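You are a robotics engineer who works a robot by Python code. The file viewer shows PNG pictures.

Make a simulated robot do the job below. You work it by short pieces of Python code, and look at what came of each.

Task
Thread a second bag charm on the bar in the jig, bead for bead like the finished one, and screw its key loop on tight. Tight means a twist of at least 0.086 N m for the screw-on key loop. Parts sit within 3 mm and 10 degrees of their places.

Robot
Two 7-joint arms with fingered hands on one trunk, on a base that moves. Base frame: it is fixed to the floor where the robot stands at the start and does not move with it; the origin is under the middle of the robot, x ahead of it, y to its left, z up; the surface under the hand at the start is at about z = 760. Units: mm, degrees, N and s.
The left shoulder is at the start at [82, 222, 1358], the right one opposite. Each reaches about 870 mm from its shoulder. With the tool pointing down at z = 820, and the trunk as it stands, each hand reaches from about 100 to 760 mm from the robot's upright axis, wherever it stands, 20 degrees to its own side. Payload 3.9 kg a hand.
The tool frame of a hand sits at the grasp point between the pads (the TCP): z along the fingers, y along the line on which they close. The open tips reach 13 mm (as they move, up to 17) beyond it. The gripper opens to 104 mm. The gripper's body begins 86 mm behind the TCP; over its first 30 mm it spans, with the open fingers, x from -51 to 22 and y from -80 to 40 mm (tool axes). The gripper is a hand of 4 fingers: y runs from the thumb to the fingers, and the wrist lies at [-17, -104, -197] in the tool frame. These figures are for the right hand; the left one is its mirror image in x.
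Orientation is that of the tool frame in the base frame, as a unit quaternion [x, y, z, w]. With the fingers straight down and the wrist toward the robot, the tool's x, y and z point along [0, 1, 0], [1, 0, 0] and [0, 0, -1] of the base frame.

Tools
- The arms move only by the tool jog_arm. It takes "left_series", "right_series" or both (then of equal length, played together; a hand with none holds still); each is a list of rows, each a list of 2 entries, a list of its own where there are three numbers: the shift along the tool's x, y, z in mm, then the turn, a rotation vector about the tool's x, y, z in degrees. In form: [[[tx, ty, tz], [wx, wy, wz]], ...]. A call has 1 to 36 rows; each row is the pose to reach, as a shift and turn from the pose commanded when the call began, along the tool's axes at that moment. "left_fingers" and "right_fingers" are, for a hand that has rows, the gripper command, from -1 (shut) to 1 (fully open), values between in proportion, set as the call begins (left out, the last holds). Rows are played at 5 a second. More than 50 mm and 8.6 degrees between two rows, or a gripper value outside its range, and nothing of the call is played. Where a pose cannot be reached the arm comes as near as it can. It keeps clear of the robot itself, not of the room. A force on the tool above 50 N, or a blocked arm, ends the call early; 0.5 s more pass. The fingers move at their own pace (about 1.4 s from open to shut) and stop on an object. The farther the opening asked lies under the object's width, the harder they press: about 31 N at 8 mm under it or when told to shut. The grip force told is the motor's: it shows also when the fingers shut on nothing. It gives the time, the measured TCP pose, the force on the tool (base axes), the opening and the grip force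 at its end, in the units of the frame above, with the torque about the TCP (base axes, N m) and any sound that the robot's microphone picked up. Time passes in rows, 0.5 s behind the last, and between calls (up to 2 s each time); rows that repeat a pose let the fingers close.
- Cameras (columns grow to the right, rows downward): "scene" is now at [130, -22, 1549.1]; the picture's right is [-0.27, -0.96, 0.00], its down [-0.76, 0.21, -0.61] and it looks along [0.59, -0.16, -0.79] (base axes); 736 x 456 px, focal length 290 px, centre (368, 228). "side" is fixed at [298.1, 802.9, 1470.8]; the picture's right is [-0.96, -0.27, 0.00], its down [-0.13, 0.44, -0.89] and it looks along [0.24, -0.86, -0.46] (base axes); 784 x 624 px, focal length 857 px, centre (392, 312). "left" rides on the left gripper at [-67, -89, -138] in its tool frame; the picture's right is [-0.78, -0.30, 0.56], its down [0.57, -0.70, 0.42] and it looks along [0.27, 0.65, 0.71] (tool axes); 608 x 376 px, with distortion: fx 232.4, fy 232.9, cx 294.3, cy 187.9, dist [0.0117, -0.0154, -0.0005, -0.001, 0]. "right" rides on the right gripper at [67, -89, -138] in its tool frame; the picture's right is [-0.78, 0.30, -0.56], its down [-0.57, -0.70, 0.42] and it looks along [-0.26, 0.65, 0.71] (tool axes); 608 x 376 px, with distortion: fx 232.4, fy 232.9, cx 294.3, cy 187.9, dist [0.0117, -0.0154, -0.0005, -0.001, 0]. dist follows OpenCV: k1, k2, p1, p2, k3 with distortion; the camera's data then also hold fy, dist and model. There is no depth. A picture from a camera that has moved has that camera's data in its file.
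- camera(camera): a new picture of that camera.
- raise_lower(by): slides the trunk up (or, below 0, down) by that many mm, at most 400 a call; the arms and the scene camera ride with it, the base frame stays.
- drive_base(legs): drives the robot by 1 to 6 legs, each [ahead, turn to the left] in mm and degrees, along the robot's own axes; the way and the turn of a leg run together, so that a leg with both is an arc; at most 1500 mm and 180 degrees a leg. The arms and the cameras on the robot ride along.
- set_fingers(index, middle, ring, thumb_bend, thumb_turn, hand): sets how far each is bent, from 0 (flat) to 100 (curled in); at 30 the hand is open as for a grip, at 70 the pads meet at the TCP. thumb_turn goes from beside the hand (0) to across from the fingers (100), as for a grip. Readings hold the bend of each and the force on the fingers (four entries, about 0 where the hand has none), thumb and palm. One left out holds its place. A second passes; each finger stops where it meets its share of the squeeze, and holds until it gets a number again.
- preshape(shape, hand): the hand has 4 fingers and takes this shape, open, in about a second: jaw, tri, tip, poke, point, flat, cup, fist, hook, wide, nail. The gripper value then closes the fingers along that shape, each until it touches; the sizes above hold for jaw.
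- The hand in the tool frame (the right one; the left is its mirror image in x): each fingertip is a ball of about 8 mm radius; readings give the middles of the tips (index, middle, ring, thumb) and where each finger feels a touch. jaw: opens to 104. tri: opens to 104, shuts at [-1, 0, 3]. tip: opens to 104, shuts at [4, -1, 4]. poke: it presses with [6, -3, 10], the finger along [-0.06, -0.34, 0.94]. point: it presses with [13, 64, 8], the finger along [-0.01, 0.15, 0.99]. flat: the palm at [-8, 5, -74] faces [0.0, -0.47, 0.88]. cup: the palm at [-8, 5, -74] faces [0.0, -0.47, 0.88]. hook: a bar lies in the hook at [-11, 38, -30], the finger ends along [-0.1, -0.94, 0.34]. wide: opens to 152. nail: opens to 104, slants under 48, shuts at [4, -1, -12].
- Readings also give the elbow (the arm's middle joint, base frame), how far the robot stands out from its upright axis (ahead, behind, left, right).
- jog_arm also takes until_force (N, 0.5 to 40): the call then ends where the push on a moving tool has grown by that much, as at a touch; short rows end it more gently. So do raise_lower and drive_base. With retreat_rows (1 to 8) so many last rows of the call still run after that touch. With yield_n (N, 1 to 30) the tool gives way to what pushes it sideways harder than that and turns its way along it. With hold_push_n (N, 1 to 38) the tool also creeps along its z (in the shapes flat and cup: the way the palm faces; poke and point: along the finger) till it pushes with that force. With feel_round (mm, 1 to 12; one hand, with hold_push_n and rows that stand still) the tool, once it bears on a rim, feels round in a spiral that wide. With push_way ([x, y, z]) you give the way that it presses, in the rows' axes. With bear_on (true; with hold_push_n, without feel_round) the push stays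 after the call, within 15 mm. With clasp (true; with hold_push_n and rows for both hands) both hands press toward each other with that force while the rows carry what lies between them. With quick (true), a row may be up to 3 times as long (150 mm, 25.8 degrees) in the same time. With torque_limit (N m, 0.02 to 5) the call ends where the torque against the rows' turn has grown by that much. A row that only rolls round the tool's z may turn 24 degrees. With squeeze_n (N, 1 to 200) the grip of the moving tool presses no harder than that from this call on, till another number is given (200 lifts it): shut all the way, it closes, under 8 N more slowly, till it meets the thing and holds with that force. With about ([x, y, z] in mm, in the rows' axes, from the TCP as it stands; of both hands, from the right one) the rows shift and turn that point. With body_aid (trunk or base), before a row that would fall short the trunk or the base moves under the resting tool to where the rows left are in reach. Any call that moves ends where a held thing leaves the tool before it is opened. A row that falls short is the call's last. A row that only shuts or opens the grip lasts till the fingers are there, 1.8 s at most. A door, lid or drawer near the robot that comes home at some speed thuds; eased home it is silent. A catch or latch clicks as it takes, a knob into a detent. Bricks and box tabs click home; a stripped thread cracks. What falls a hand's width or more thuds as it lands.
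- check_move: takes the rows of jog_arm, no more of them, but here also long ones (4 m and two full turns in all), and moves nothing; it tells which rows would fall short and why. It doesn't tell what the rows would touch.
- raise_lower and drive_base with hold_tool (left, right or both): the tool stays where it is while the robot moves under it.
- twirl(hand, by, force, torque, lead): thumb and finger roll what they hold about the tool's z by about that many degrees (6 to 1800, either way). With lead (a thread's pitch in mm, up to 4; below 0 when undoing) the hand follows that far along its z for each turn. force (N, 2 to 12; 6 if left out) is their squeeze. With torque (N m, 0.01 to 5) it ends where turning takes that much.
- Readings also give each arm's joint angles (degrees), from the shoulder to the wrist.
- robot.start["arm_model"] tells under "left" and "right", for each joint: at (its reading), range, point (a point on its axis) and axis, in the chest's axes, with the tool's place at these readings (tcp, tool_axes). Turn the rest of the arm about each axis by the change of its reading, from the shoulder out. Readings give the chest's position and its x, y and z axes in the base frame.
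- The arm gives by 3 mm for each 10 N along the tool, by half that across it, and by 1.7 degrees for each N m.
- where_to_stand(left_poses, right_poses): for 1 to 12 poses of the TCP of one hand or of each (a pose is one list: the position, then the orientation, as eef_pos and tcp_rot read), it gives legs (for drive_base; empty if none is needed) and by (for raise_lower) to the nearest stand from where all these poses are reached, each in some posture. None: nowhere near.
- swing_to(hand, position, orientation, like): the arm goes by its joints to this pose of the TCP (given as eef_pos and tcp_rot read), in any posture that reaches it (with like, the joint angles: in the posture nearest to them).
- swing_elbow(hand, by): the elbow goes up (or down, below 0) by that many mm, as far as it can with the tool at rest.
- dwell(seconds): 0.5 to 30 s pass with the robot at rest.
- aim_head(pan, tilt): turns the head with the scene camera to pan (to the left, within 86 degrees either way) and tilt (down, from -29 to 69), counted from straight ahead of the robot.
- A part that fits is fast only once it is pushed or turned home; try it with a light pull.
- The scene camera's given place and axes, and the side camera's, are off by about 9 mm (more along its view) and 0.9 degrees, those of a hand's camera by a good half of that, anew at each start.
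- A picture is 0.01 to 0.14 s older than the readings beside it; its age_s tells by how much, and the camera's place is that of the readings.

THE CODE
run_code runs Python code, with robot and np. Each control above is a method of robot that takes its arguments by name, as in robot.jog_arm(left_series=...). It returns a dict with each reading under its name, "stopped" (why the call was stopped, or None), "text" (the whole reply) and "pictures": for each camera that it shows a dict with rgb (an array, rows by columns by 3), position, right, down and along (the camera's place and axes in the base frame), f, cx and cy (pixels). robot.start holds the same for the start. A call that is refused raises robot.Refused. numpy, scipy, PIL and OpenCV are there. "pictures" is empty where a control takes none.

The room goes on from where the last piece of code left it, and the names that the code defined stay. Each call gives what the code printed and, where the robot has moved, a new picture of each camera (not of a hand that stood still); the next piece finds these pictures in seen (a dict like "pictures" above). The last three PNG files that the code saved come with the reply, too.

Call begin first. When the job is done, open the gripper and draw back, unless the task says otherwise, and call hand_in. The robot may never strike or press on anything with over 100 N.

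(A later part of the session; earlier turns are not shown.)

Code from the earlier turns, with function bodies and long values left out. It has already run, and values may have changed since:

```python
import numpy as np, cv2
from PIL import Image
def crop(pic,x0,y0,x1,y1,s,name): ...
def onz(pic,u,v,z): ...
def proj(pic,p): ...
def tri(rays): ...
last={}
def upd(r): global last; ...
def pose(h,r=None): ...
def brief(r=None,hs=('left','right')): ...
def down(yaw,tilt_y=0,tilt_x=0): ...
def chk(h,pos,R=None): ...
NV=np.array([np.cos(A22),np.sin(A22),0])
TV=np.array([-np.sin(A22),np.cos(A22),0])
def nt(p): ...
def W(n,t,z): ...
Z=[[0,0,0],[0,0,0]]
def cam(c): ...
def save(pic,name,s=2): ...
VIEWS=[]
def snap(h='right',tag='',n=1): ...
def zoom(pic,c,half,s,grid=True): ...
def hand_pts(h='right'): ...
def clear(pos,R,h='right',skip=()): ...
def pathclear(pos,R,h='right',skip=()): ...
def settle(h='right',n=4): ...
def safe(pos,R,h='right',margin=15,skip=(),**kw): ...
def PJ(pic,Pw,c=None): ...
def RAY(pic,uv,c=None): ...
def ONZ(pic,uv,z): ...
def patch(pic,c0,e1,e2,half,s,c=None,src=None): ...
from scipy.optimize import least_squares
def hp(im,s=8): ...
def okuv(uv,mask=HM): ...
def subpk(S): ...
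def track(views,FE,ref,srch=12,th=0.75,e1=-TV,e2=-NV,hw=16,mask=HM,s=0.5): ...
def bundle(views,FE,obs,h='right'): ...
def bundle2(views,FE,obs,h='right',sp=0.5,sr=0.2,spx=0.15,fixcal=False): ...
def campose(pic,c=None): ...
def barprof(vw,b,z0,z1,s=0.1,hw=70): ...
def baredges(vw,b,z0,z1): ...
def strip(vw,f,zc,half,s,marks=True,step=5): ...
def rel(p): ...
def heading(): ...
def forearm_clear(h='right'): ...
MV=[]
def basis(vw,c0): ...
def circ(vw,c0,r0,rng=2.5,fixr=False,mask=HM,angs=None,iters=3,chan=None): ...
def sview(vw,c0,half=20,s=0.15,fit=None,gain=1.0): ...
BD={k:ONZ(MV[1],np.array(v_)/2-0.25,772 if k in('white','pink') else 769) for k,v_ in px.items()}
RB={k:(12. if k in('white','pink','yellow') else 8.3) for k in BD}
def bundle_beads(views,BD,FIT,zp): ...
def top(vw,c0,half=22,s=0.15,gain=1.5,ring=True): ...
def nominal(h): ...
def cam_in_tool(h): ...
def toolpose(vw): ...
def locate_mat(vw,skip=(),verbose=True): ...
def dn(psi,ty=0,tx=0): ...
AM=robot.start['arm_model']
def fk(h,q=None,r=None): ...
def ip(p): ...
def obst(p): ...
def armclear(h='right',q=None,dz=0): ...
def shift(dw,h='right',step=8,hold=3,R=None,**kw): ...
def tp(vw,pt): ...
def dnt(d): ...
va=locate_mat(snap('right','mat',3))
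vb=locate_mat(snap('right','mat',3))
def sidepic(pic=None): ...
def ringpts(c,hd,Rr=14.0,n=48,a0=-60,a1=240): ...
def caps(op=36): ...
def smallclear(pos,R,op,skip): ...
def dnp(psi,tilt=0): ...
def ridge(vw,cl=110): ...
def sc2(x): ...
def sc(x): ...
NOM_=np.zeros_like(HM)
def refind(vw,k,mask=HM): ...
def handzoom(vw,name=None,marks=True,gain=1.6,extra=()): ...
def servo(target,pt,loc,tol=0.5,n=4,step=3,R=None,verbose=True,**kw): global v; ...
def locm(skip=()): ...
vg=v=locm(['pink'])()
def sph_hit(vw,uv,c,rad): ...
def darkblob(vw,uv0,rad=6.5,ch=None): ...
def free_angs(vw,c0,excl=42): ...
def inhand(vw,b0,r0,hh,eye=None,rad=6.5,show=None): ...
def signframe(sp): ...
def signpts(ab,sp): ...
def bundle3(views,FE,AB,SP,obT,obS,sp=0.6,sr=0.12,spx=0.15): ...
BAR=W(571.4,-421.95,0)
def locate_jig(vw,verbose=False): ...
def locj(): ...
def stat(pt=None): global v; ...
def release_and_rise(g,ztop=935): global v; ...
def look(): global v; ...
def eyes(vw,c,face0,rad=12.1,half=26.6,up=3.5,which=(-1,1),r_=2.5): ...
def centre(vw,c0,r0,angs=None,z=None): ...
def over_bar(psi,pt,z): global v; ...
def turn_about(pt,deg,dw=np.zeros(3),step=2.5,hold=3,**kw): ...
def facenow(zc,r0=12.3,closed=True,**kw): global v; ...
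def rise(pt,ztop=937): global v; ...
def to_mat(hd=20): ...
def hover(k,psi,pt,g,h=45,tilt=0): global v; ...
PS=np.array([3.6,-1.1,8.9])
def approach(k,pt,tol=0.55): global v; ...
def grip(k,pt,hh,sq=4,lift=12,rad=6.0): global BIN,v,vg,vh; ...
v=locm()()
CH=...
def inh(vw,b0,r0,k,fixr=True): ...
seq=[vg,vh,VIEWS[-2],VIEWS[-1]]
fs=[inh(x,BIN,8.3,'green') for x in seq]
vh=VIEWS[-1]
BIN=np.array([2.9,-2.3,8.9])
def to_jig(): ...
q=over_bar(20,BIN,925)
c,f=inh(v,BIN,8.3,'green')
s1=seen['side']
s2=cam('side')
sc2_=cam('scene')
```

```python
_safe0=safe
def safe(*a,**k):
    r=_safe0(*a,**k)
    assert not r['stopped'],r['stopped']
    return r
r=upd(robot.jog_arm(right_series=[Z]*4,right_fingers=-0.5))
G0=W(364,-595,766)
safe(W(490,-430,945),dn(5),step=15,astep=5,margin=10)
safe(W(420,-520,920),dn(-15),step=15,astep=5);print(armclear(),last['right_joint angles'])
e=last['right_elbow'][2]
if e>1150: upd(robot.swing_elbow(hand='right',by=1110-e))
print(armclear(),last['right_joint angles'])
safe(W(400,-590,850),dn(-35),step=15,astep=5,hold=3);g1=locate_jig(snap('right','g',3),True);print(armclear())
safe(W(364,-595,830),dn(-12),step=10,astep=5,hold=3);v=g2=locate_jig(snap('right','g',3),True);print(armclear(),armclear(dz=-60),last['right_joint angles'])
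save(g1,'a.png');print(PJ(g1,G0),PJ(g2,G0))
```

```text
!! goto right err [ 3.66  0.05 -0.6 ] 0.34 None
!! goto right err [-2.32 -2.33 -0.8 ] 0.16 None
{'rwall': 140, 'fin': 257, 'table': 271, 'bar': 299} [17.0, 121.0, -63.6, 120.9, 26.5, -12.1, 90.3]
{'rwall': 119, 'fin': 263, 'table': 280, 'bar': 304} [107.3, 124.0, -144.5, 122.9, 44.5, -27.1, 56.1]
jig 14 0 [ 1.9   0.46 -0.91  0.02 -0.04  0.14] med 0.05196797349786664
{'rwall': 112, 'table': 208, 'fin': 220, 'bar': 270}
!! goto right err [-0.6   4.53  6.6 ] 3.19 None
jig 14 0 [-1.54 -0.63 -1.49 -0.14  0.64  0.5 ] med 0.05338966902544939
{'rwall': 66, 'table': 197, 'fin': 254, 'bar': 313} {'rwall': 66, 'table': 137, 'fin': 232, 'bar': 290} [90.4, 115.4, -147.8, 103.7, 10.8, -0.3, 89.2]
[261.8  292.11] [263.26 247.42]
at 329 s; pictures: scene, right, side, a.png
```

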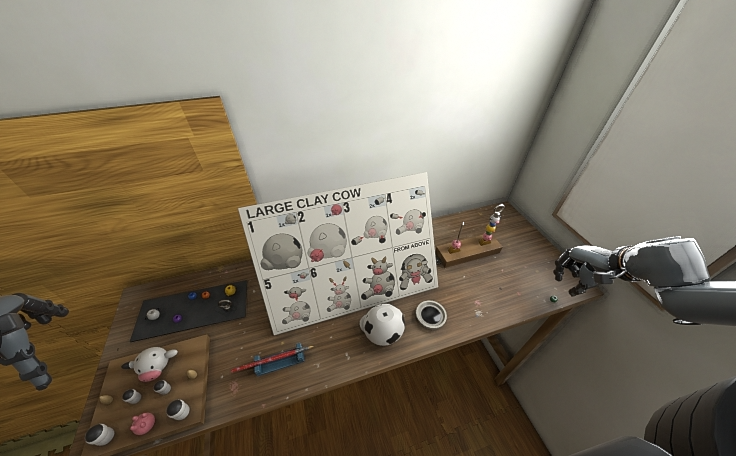

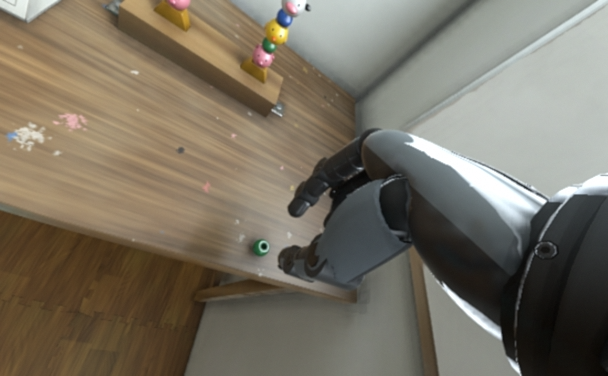

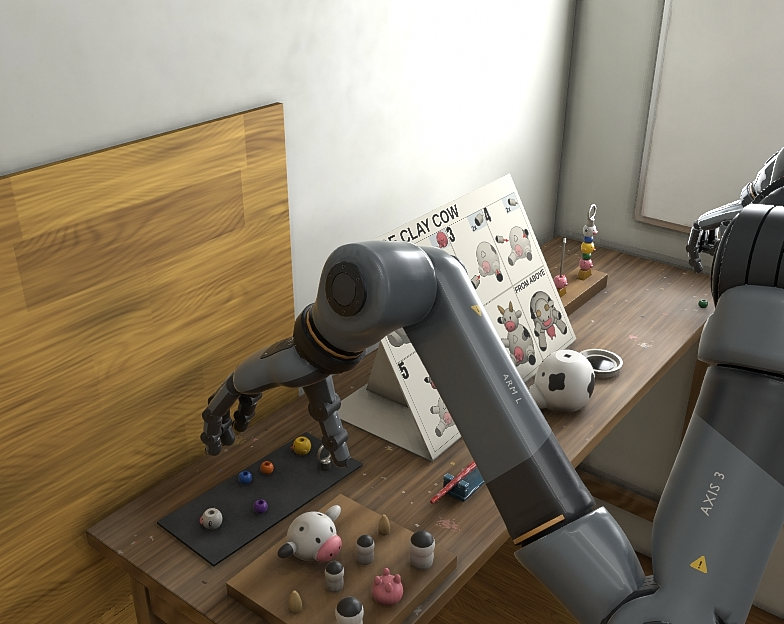

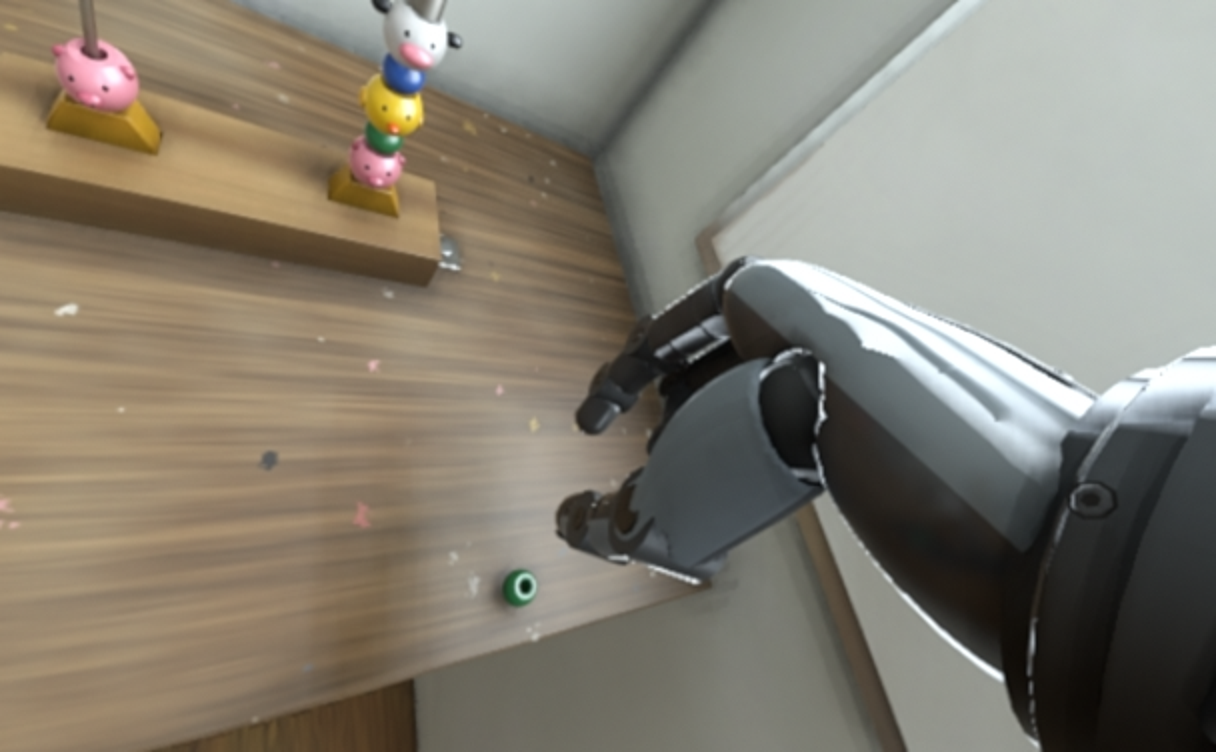

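```python
brief();print(nt(np.array(last['right_elbow'])))
safe(W(400,-540,900),dn(-25),step=12,astep=4);print(armclear(),last['right_joint angles'],nt(np.array(last['right_elbow'])))
safe(W(440,-420,960),dn(-25),step=12,astep=4);print(armclear(),last['right_joint angles'],nt(np.array(last['right_elbow'])))
brief()
```

```text
t 328.8 stopped None base [1.2, -2.1, -25.6] chest z 1202.5
  left [572.5, 178.5, 971.7] [0.75, 0.662, -0.001, 0.0] F [0.3, 0.2, -0.5] T [-0.02, 0.0, 0.04] open 103.3 grip 0.2
     joints [-8.3, 31.7, 15.3, 136.8, 24.3, -95.5, 25.5] elbow [213.4, 319.9, 962.1]
  right [114.0, -683.5, 836.6] [0.886, 0.463, -0.014, -0.023] F [-0.6, -1.2, -0.9] T [0.17, -0.1, 0.11] open 25.5 grip 0.0
     joints [90.4, 115.4, -147.8, 103.7, 10.8, -0.3, 89.2] elbow [-157.2, -477.9, 1281.3]
[  33.27 -501.99 1281.3 ]
{'rwall': 133, 'table': 251, 'fin': 256, 'bar': 299} [62.8, 120.1, -108.9, 123.2, 28.4, -22.7, 86.7] [  18.63 -493.78 1307.1 ]
{'rwall': 151, 'sign': 283, 'fin': 293, 'cow': 298} [67.5, 117.1, -97.1, 139.4, 38.3, -45.6, 87.5] [  36.88 -497.3  1305.6 ]
t 333.6 stopped None base [1.2, -2.1, -25.6] chest z 1202.4
  left [573.1, 178.3, 971.4] [0.75, 0.662, -0.001, -0.001] F [-0.4, 0.5, 0.6] T [0.02, -0.04, 0.01] open 103.3 grip 0.0
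     joints [-8.4, 31.7, 15.3, 136.7, 24.2, -95.4, 25.5] elbow [213.4, 319.9, 962.1]
  right [249.8, -554.8, 960.2] [0.93, 0.367, 0.0, 0.002] F [0.1, -0.3, 0.9] T [-0.01, 0.03, -0.03] open 25.5 grip 0.0
     joints [67.5, 117.1, -97.1, 139.4, 38.3, -45.6, 87.5] elbow [-152.1, -474.9, 1305.6]
at 334 s; pictures: scene, right, side
```

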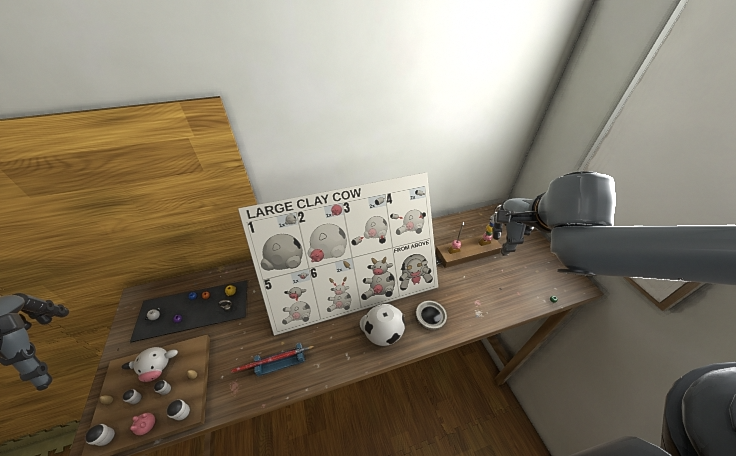

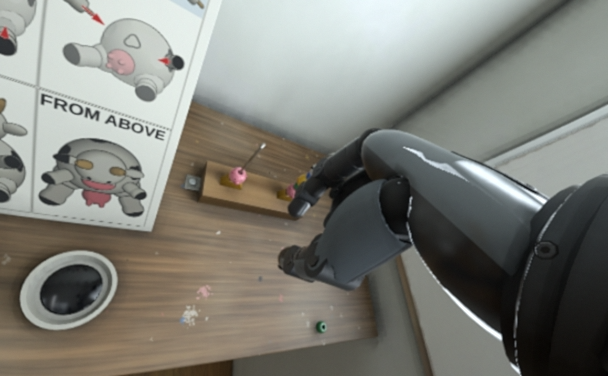

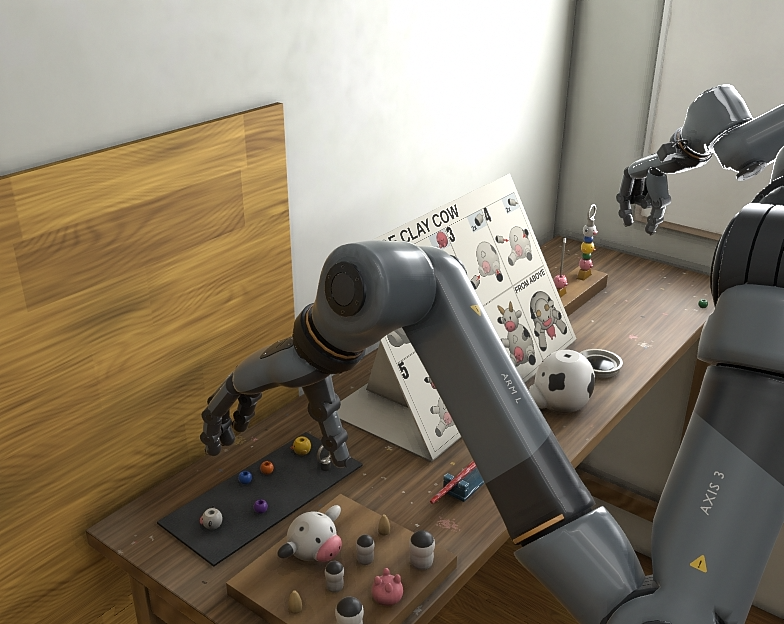

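```python
safe(W(490,-420,960),dn(-25),step=12,astep=4)
r=upd(robot.raise_lower(by=130,hold_tool='right'));print(r['stopped'],last['right_joint angles'],nt(np.array(last['right_elbow'])),last['chest position'])
r=upd(robot.swing_elbow(hand='right',by=1130-last['right_elbow'][2]));print(r['stopped'],last['right_joint angles'],nt(np.array(last['right_elbow'])),armclear())
def ik(h,pos,R,q0,wq=0.02):
    rg=np.array(AM[h]['range']);q0=np.clip(q0,rg[:,0]+1,rg[:,1]-1)
    def f(q):
        _,_,t,Rt=fk(h,q);return np.r_[t-pos,(Rt.inv()*R).as_rotvec(degrees=True)*3,(q-q0)*wq]
    s=least_squares(f,q0,bounds=(rg[:,0],rg[:,1]));return s.x,np.linalg.norm(s.fun[:6])
for psi in (-12,-25,-40):
    R=dn(psi);q,e=ik('right',G0-R.apply(PS),R,np.array(last['right_joint angles']));print(psi,q,round(e,2),nt(fk('right',q)[0][3]),armclear(q=q))
```

```text
!! goto right err [2.61 0.77 0.  ] 0.31 None
None [58.0, 93.3, -101.3, 117.7, 19.5, -41.0, 105.2] [ 134.94 -507.5  1366.5 ] [0.3, 0.8, 1329.8]
None [-6.0, 48.5, -12.2, 114.5, 17.2, -67.0, 50.9] [  43.32 -438.5  1133.5 ] {'rwall': 193, 'sign': 248, 'cow': 263, 'fin': 265}
-12 [-10.76  68.01 -35.59  77.16  40.27  -6.26  36.29] 0.04 [  23.05 -485.44 1208.06] {'rwall': 31, 'table': 148, 'fin': 264, 'bar': 310}
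-25 [-17.76  51.56 -12.77  79.7   29.18 -22.61  35.36] 0.02 [ -10.27 -442.79 1151.64] {'rwall': 53, 'table': 149, 'fin': 257, 'bar': 288}
-40 [-17.68  41.45  -5.2   80.43  12.44 -33.    50.19] 0.01 [ -14.04 -409.27 1118.8 ] {'rwall': 80, 'table': 139, 'fin': 247, 'bar': 271}
at 340 s; pictures: scene, right, left, side
```

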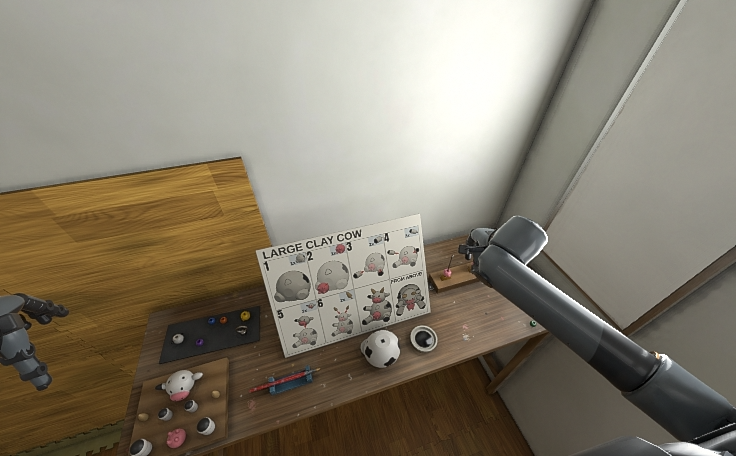

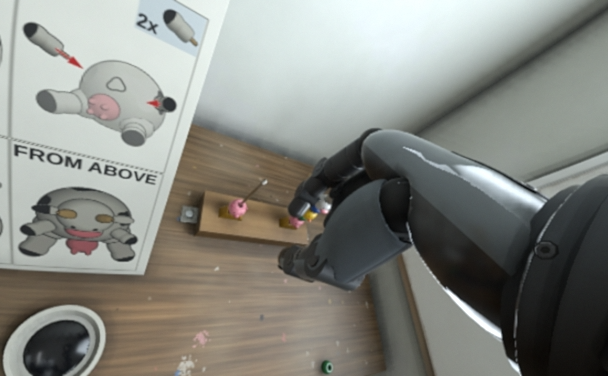

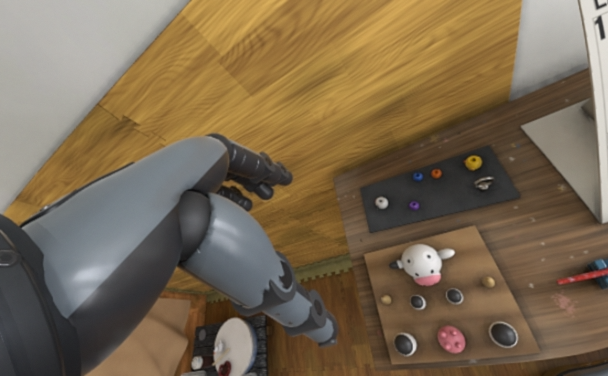

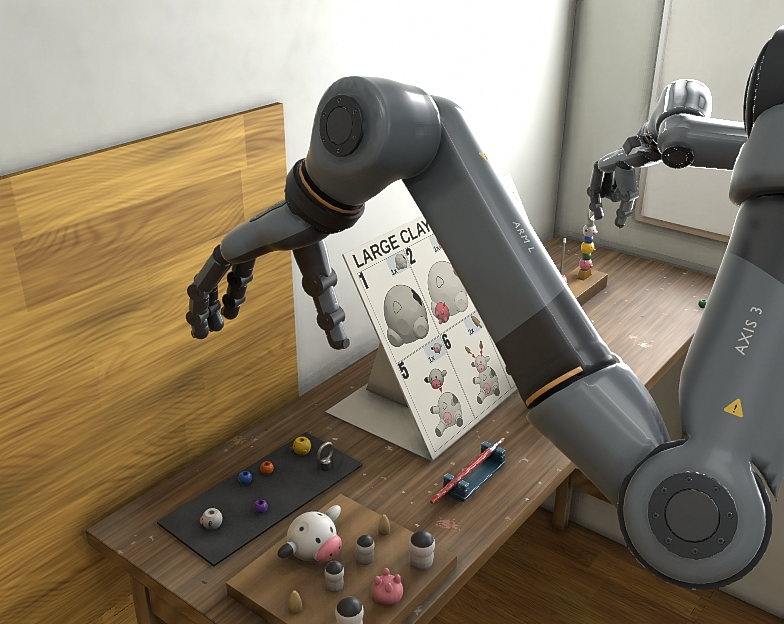

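```python
safe(W(420,-520,900),dn(-42),step=15,astep=5);print(armclear(),last['right_joint angles'])
R=dn(-42);safe(G0-R.apply(PS)+[0,0,50],R,step=12,astep=5,hold=3)
v=g3=locate_jig(snap('right','g',3),True);print(armclear(),armclear(dz=-50),last['right_joint angles'])
fs=[circ(x,ONZ(x,uv,766),8.4,3,mask=NOM_) for x,uv in ((g1,(260,294)),(g2,(261,247)),(g3,PJ(g3,ONZ(g1,(260,294),766))))]
print([(nt(f['c']),round(f['r'],2),f['n']) for f in fs])
p,e=tri([RAY(x,f['uv']) for x,f in zip((g1,g2,g3),fs)]);print(nt(p),e)
Image.fromarray(np.hstack([sview(x,f['c'],15,0.06,f) for x,f in zip((g1,g2,g3),fs)])).save('a.png')
```

```text
{'rwall': 167, 'fin': 248, 'bar': 257, 'table': 260} [-18.0, 44.7, -3.8, 107.2, 10.5, -59.8, 58.2]
!! goto right err [ 1.95 -0.1   3.  ] 0.26 None
jig 9 0 [ 1.92  0.99 -1.42  0.01 -0.03  0.06] med 0.06645962313720588
{'rwall': 86, 'table': 189, 'fin': 255, 'bar': 280} {'rwall': 86, 'table': 139, 'fin': 246, 'bar': 268} [-22.5, 45.6, -2.0, 91.9, 14.3, -40.9, 53.4]
[(array([ 363.02, -590.92,  765.05]), np.float64(7.18), 32), (array([ 362.27, -591.34,  765.04]), np.float64(7.36), 33), (array([ 362.96, -591.47,  765.31]), np.float64(7.37), 31)]
[ 363.07 -592.3   763.  ] [0.3, 0.1, 0.4]
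at 346 s; pictures: scene, right, side, a.png
```

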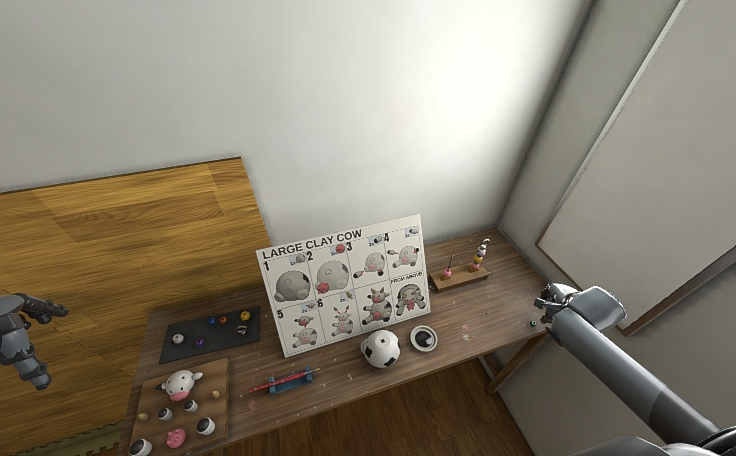

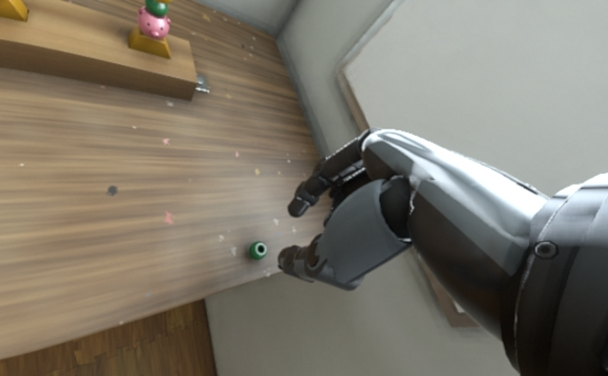

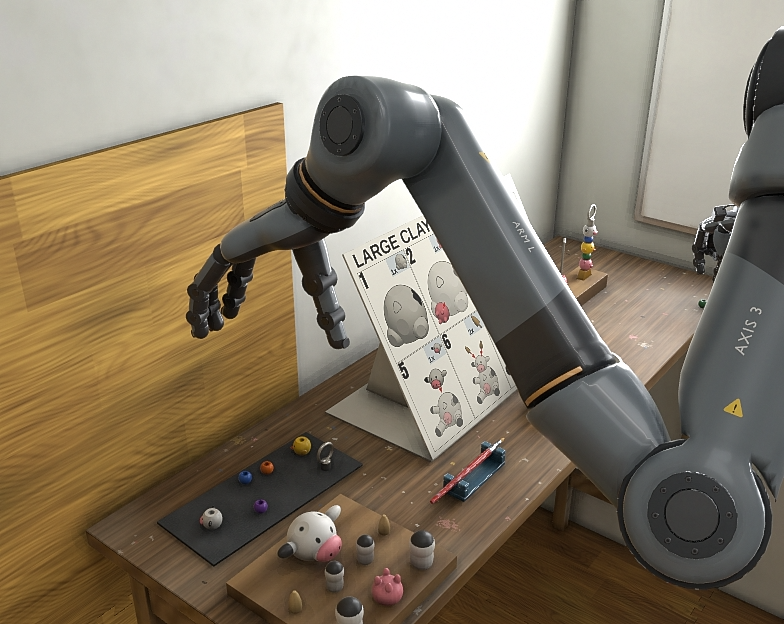

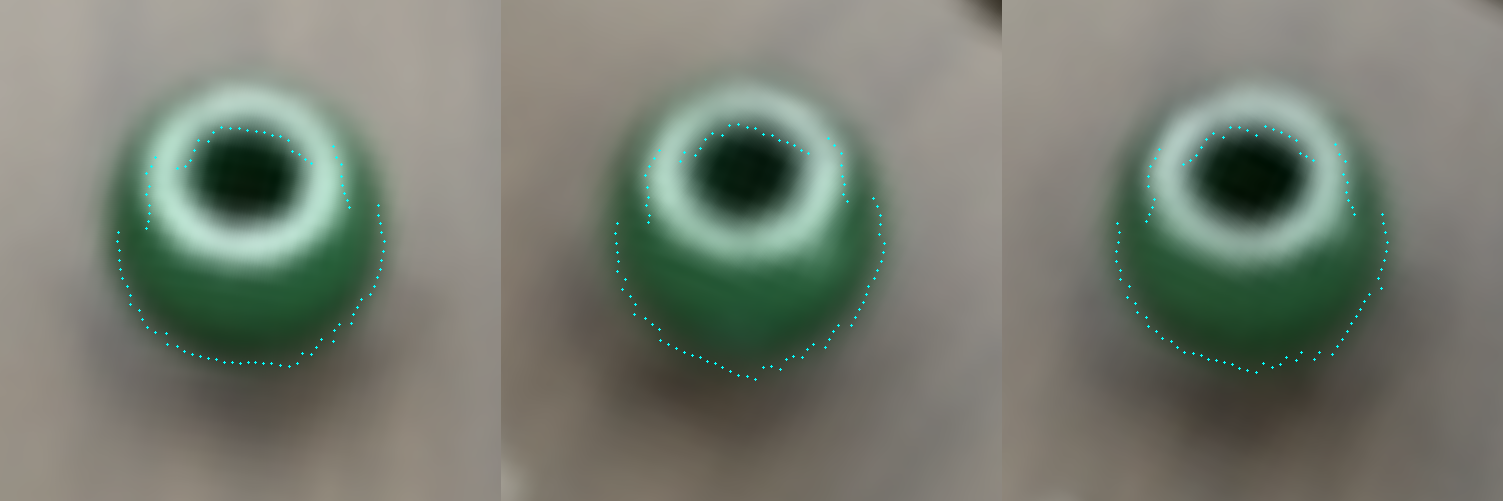

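```python
def holecentre(vw,c0,r0=3.5):
    c0=np.array(c0,float);src=vw['rgb'].astype(np.float32).mean(2)
    from scipy.ndimage import gaussian_filter1d as gf
    for it in range(4):
        th=np.radians(np.arange(0,360,6.));rs=np.arange(1.5,5.2,0.05)
        Pw=c0+rs[None,:,None]*(np.cos(th)[:,None,None]*NV+np.sin(th)[:,None,None]*TV);uv=PJ(vw,Pw).astype(np.float32)
        I=cv2.remap(src,uv[...,0],uv[...,1],cv2.INTER_CUBIC);g=gf(I,4,axis=1,order=1,mode='nearest');j=g.argmax(1)
        x=rs[j]*np.cos(th);y=rs[j]*np.sin(th)
        s=least_squares(lambda p:np.hypot(x-p[0],y-p[1])-p[2],[0,0,r0],loss='cauchy',f_scale=0.2);c0=c0+s.x[0]*NV+s.x[1]*TV
    return c0,s.x[2]
hs=[]
for x,f in zip((g1,g2,g3),fs):
    o,d,D,e1,e2=basis(x,f['c']);uv=PJ(x,f['c']-e2*75*0.06);c0,r_=holecentre(x,ONZ(x,uv,772.5));hs.append(PJ(x,c0));print(nt(c0),r_,nt(campose(x)[0]))
p,e=tri([RAY(x,h_) for x,h_ in zip((g1,g2,g3),hs)]);print(nt(p),e)
# small beads on the mat: hole heights against the big ones
for k in ('blue','orange','purple','yellow','white'):
    rs_=[];
    for x in MV+[va,vb]:
        hh=10 if RB[k]>10 else 6.5
        uv0=PJ(x,BD[k]+[0,0,hh])
        if not okuv(uv0[None]+np.array([[-8,-8],[8,8],[8,-8],[-8,8]])): continue
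        c0,r_=holecentre(x,BD[k]+[0,0,hh]);rs_.append(RAY(x,PJ(x,c0)))
    p_,e=tri(rs_);print(k,dnt(p_-BD[k]),round(p_[2],2),e)
```

```text
[ 363.45 -591.95  772.5 ] 3.2478672219674807 [ 361.64 -476.39  992.19]
[ 363.3 -592.1  772.5] 3.0975626590628016 [ 292.34 -499.84  980.18]
[ 363.33 -592.55  772.5 ] 3.3541180965875164 [ 339.73 -480.99  966.95]
[ 363.36 -592.21  772.48] [0.2, 0.1, 0.3]
blue [-0.47 -0.3   6.27] 774.85 [0.5, 0.6, 0.3, 0.3, 0.5]
orange [ 0.31 -0.51  4.9 ] 773.45 [0.6, 0.3, 0.1, 0.3, 0.4]
purple [ 0.47 -0.2   5.41] 773.94 [0.3, 0.2, 0.0, 0.3, 0.9, 0.4, 0.4]
yellow [ 0.19 -0.4   9.24] 780.97 [0.4, 0.2, 0.1, 0.1]
white [0.13 0.18 9.37] 781.06 [0.2, 0.2, 0.2, 0.1, 0.2, 0.2]
at 346 s; pictures: none, as the robot has not moved
```

```python
GB=W(363.35,-592.2,765.9)
R=dn(-42)
safe(W(430,-545,830),R,step=12)
r=upd(robot.preshape(shape='nail',hand='right'))
r=upd(robot.jog_arm(right_series=[Z]*6,right_fingers=-0.55));print(last['right_opening'],last['right_fingertips'])
safe(W(430,-545,778),R,step=8,hold=2)
r=shift(np.array([0,0,-22.]),step=1.5,until_force=2);settle(n=3)
v=locj();print(nt(toolpose(v)[0]),nt(pose('right')[0]),last['right_fingertips'],last.get('right_touch'),last['right_finger forces'],last.get('right_mean force'))
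handzoom(v,'a.png',gain=1.2);save(v,'b.png')
```

```text
24.5 [[7.9, 18.8, -12.0], [-10.6, -4.2, -46.0], [-29.5, -6.4, -53.7], [1.5, -20.3, -13.3]]
Traceback (most recent call last):
  File "code68", line 7, in <module>
    safe(W(430,-545,778),R,step=8,hold=2)
    ~~~~^^^^^^^^^^^^^^^^^^^^^^^^^^^^^^^^^
  File "code63", line 4, in safe
    r=_safe0(*a,**k)
  File "code11", line 40, in safe
    assert min(c.values())>=margin,c
           ^^^^^^^^^^^^^^^^^^^^^^^
AssertionError: {'table': 2, 'fin': 75, 'rwall': 84}
at 352 s; pictures: scene, right, side
```

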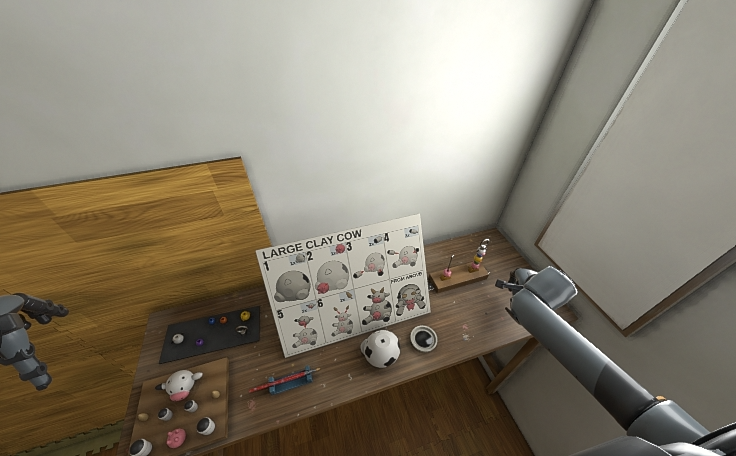

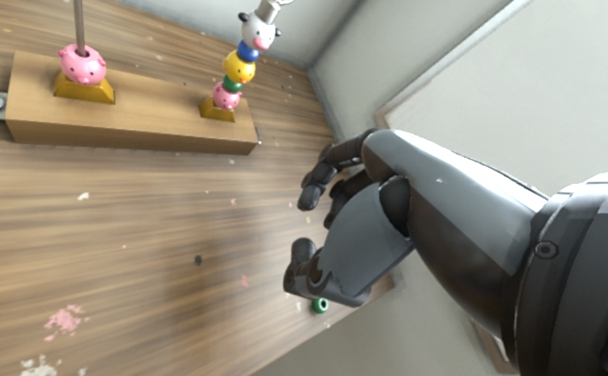

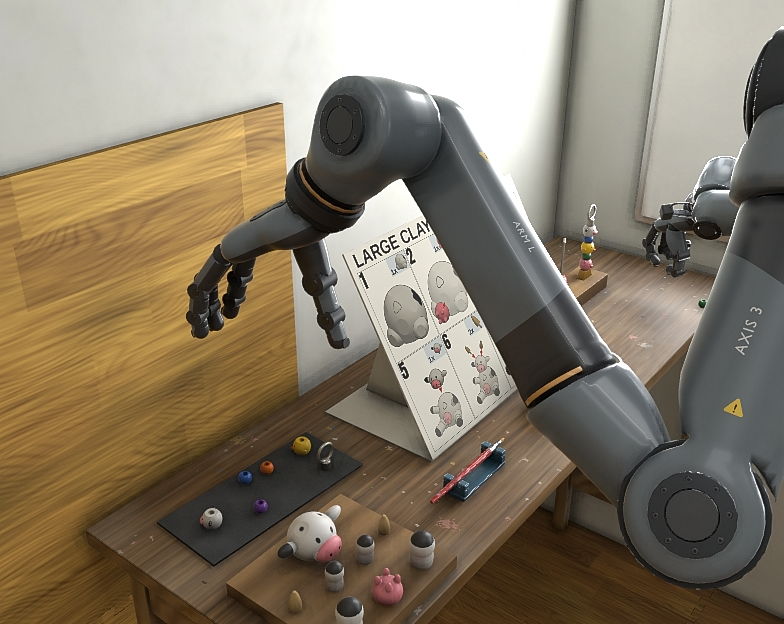

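```python
safe(W(430,-545,780),R,step=8,hold=2,skip=['table'])
r=shift(np.array([0,0,-25.]),step=1.5,until_force=2);settle(n=3)
v=locj();print(nt(toolpose(v)[0]),nt(pose('right')[0]),last['right_fingertips'],last.get('right_touch'),last['right_finger forces'],last.get('right_mean force'))
handzoom(v,'a.png',gain=1.2);
crop(cam('side'),630,240,720,320,10,'b.png')
```

```text
STOP stopped in row 19 (right hand): the force on the tool changed by as much as was asked; the commanded pose now lies on the row's line, as far along as the tool got
[ 429.88 -545.68  755.71] [ 430.81 -544.14  754.9 ] [[9.0, 18.0, -11.5], [-10.6, -4.2, -46.0], [-29.5, -6.4, -53.7], [1.1, -20.8, -13.1]] [[10.3, 16.2, -4.1], None, None, None] [2.5, 0.1, 0.1, 0.0, 0.1, 0.0] [0.39, -0.65, 2.68]
at 359 s; pictures: scene, right, side, a.png, b.png
```

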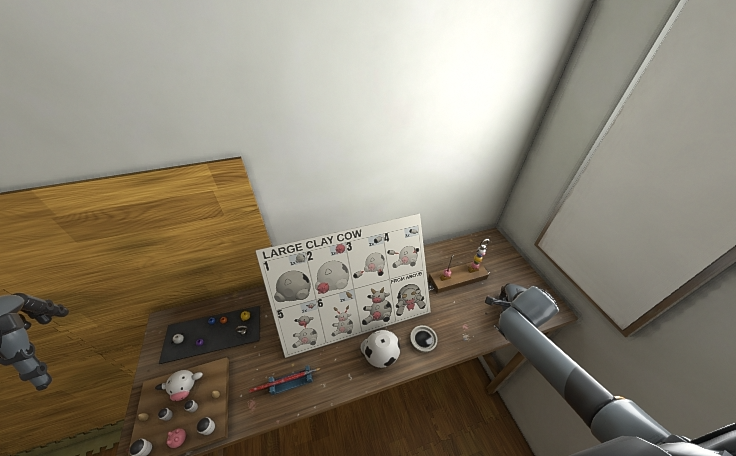

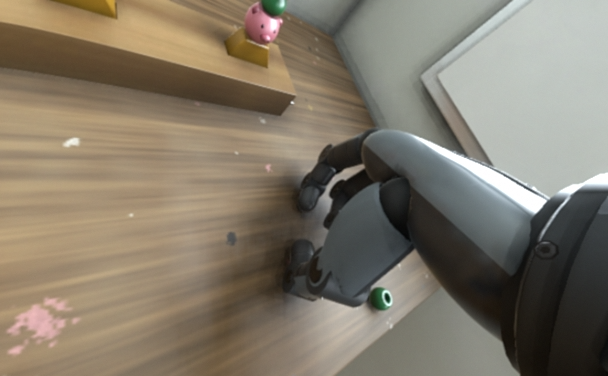

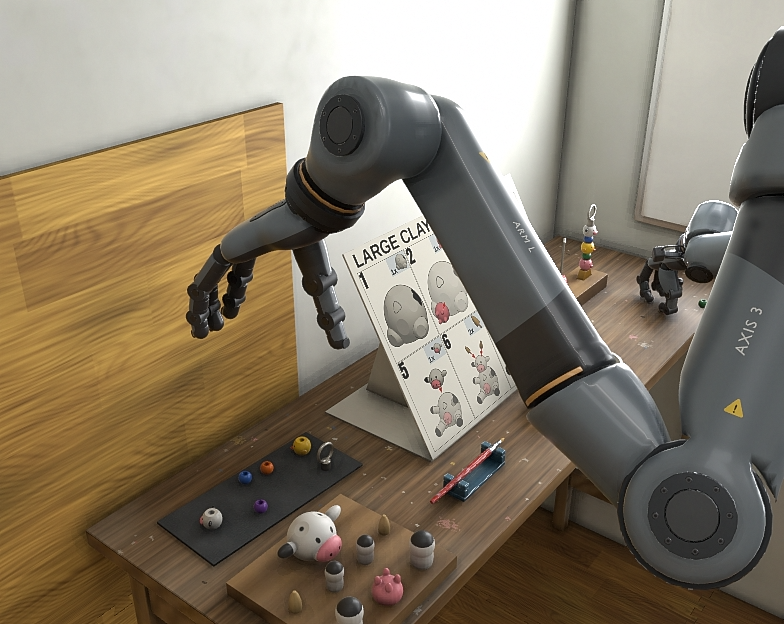

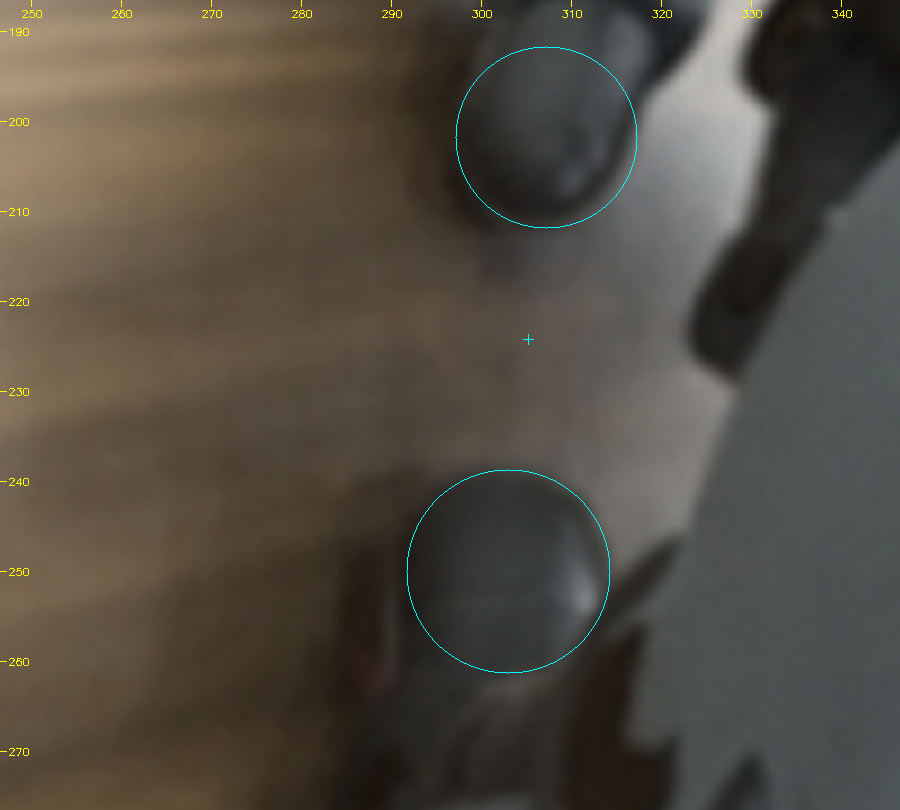

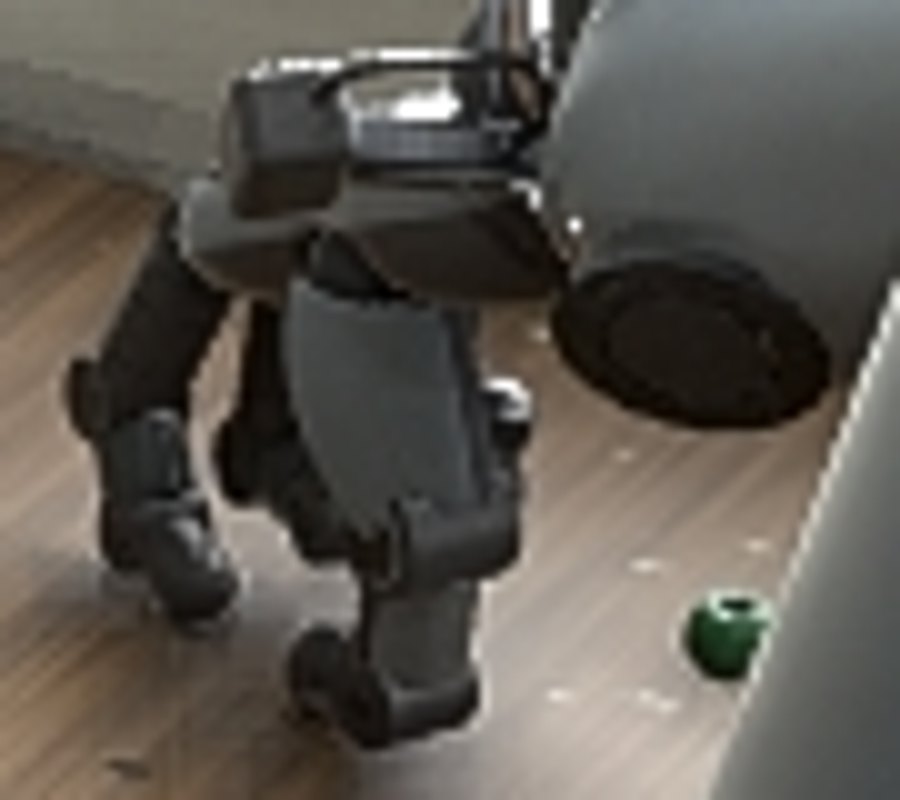

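```python
shift(np.array([0,0,35.]),step=5,hold=0)
PN=np.array([4.0,-1.6,-9.9]);R=dn(-42)
safe(GB-R.apply(PN)+[0,0,35],R,step=10,hold=3,skip=['table'])
def gcheck():
    c0,r_=holecentre(v,GB+[0,0,6.6]);d=c0-GB-[0,0,6.6];print('   hole moved',dnt(d),round(r_,2));return c0-[0,0,6.6]
v=locj();p=gcheck();assert np.linalg.norm(p-GB)<1.5
servo(GB+[0,0,18],PN,locj,tol=0.6,n=1,step=4,R=R);p=gcheck();assert np.linalg.norm(p-GB)<1.5
servo(GB+[0,0,4],PN,locj,tol=0.6,n=1,step=2.5,until_force=2);p=gcheck()
for i in range(7):
    e=p-tp(v,PN)
    if np.linalg.norm(e[:2])<0.55 and abs(e[2])<0.4: break
    shift(e*(1 if i==0 else 0.8),step=1.5,until_force=2);v=locj()
    print('  err',dnt(tp(v,PN)-p),last.get('right_mean force'),last['right_finger forces'])
p=gcheck();v0=v;print(armclear(),last['right_joint angles'])
handzoom(v,'a.png',gain=1.1,extra=[p]);
```

```text
!! goto right err [1.14 1.08 2.  ] 0.47 None
   hole moved [-0.2  -0.16  0.  ] 3.51
  servo err [-0.11 -1.58 -0.39]
   hole moved [1.41 0.06 0.  ] 4.31
  servo err [ 0.78 -0.58  0.33]
   hole moved [ 0.02 -1.03  0.  ] 3.77
STOP stopped in row 4 (right hand): the force on the tool changed by as much as was asked; the commanded pose now lies on the row's line, as far along as the tool got
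  err [-0.51  0.99  0.16] None [0.0, 0.0, 0.0, 0.0, 0.4, 0.0]
  err [0.49 0.64 0.25] [0.01, -0.08, 0.06] [0.0, 0.0, 0.0, 0.0, 0.1, 0.0]
  err [0.36 0.59 0.32] [0.1, 0.07, 0.29] [0.0, 0.1, 0.1, 0.0, 0.1, 0.1]
  err [-1.09 -0.92  0.4 ] [0.2, 0.11, 0.16] [0.1, 0.1, 0.1, 0.0, 0.2, 0.0]
STOP stopped in row 2 (right hand): the force on the tool changed by as much as was asked; the commanded pose now lies on the row's line, as far along as the tool got
  err [-0.22 -1.07  0.11] None [0.0, 0.0, 0.0, 0.0, 0.1, 0.0]
  err [-0.35 -1.1  -0.04] [-0.12, 0.02, -0.04] [0.1, 0.1, 0.1, 0.0, 0.2, 0.0]
  err [ 0.25 -0.37 -0.11] [-0.29, 0.13, 0.25] [0.0, 0.0, 0.0, 0.1, 0.3, 0.0]
   hole moved [ 0.16 -0.57  0.  ] 3.61
{'rwall': 86, 'table': 119, 'fin': 243, 'sign': 263} [-15.8, 38.1, -5.0, 76.4, 8.6, -31.7, 52.0]
at 375 s; pictures: scene, right, side, a.png
```

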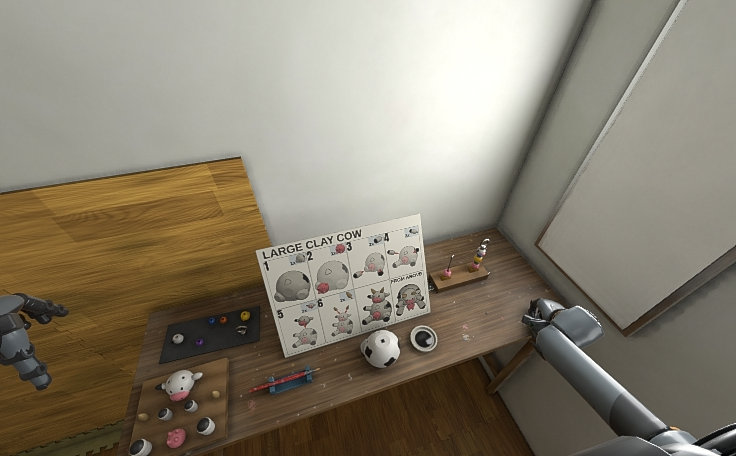

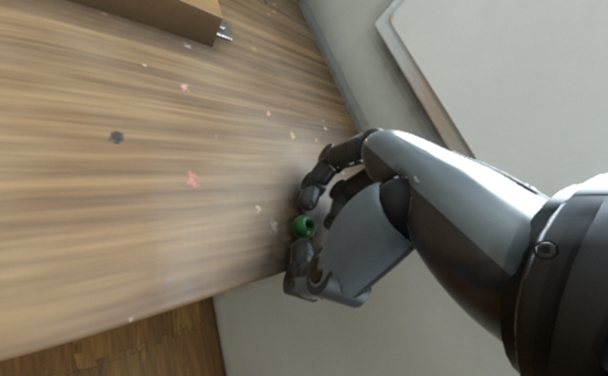

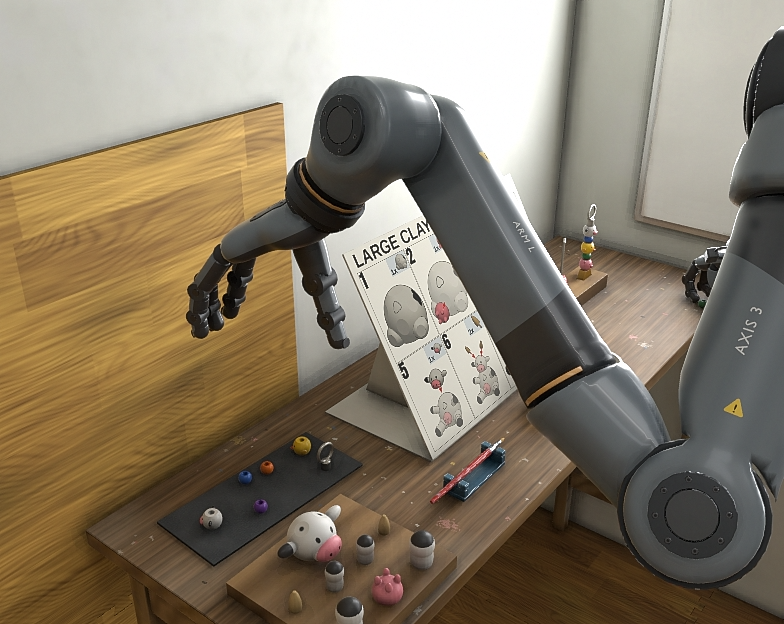

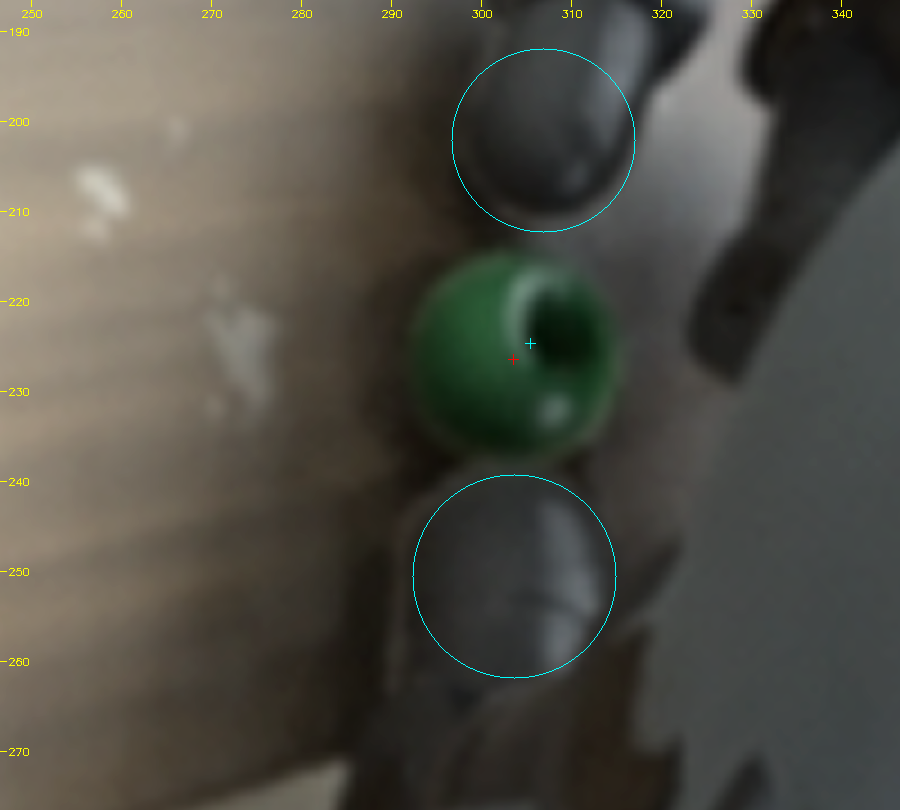

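```python
p,R=toolpose(v0);b0=R.inv().apply(GB-p)
def allang(vw,b0,r0,k,fixr=True,excl=30):
    p,R=toolpose(vw);c0=p+R.apply(b0)
    f=circ(vw,c0,r0,2,fixr=fixr,mask=NOM_,angs=free_angs(vw,c0,excl),chan=CH.get(k));c=R.inv().apply(f['c']-p);print('inh',c,round(f['r'],2),f['n']);return c,f
c0_,f0=allang(v0,b0,8.3,'green',False)
r=upd(robot.jog_arm(right_series=[Z]*8,right_fingers=-1,squeeze_n=3))
print(last['right_opening'],last['right_fingertips'],last.get('right_touch'),last['right_finger forces'],last.get('right_mean force'))
vg=v=locj();c1_,f1=allang(vg,b0,8.3,'green',False)
Image.fromarray(np.hstack([sview(x,tp(x,b0),18,0.06,y,1.6) for x,y in ((v0,f0),(vg,f1))])).save('a.png')
```

```text
inh [  4.6   -2.22 -10.52] 8.36 81
11.6 [[8.4, 10.2, -11.6], [-11.7, -3.4, -51.8], [-30.1, -5.6, -59.1], [-0.1, -16.6, -13.0]] [[6.0, 4.9, -10.8], None, None, [3.1, -9.7, -10.3]] [2.0, 0.0, 0.0, 0.0, 2.4, 0.0] [0.14, 0.18, 0.2]
inh [  4.58  -2.83 -10.1 ] 8.45 78
at 377 s; pictures: scene, right, side, a.png
```

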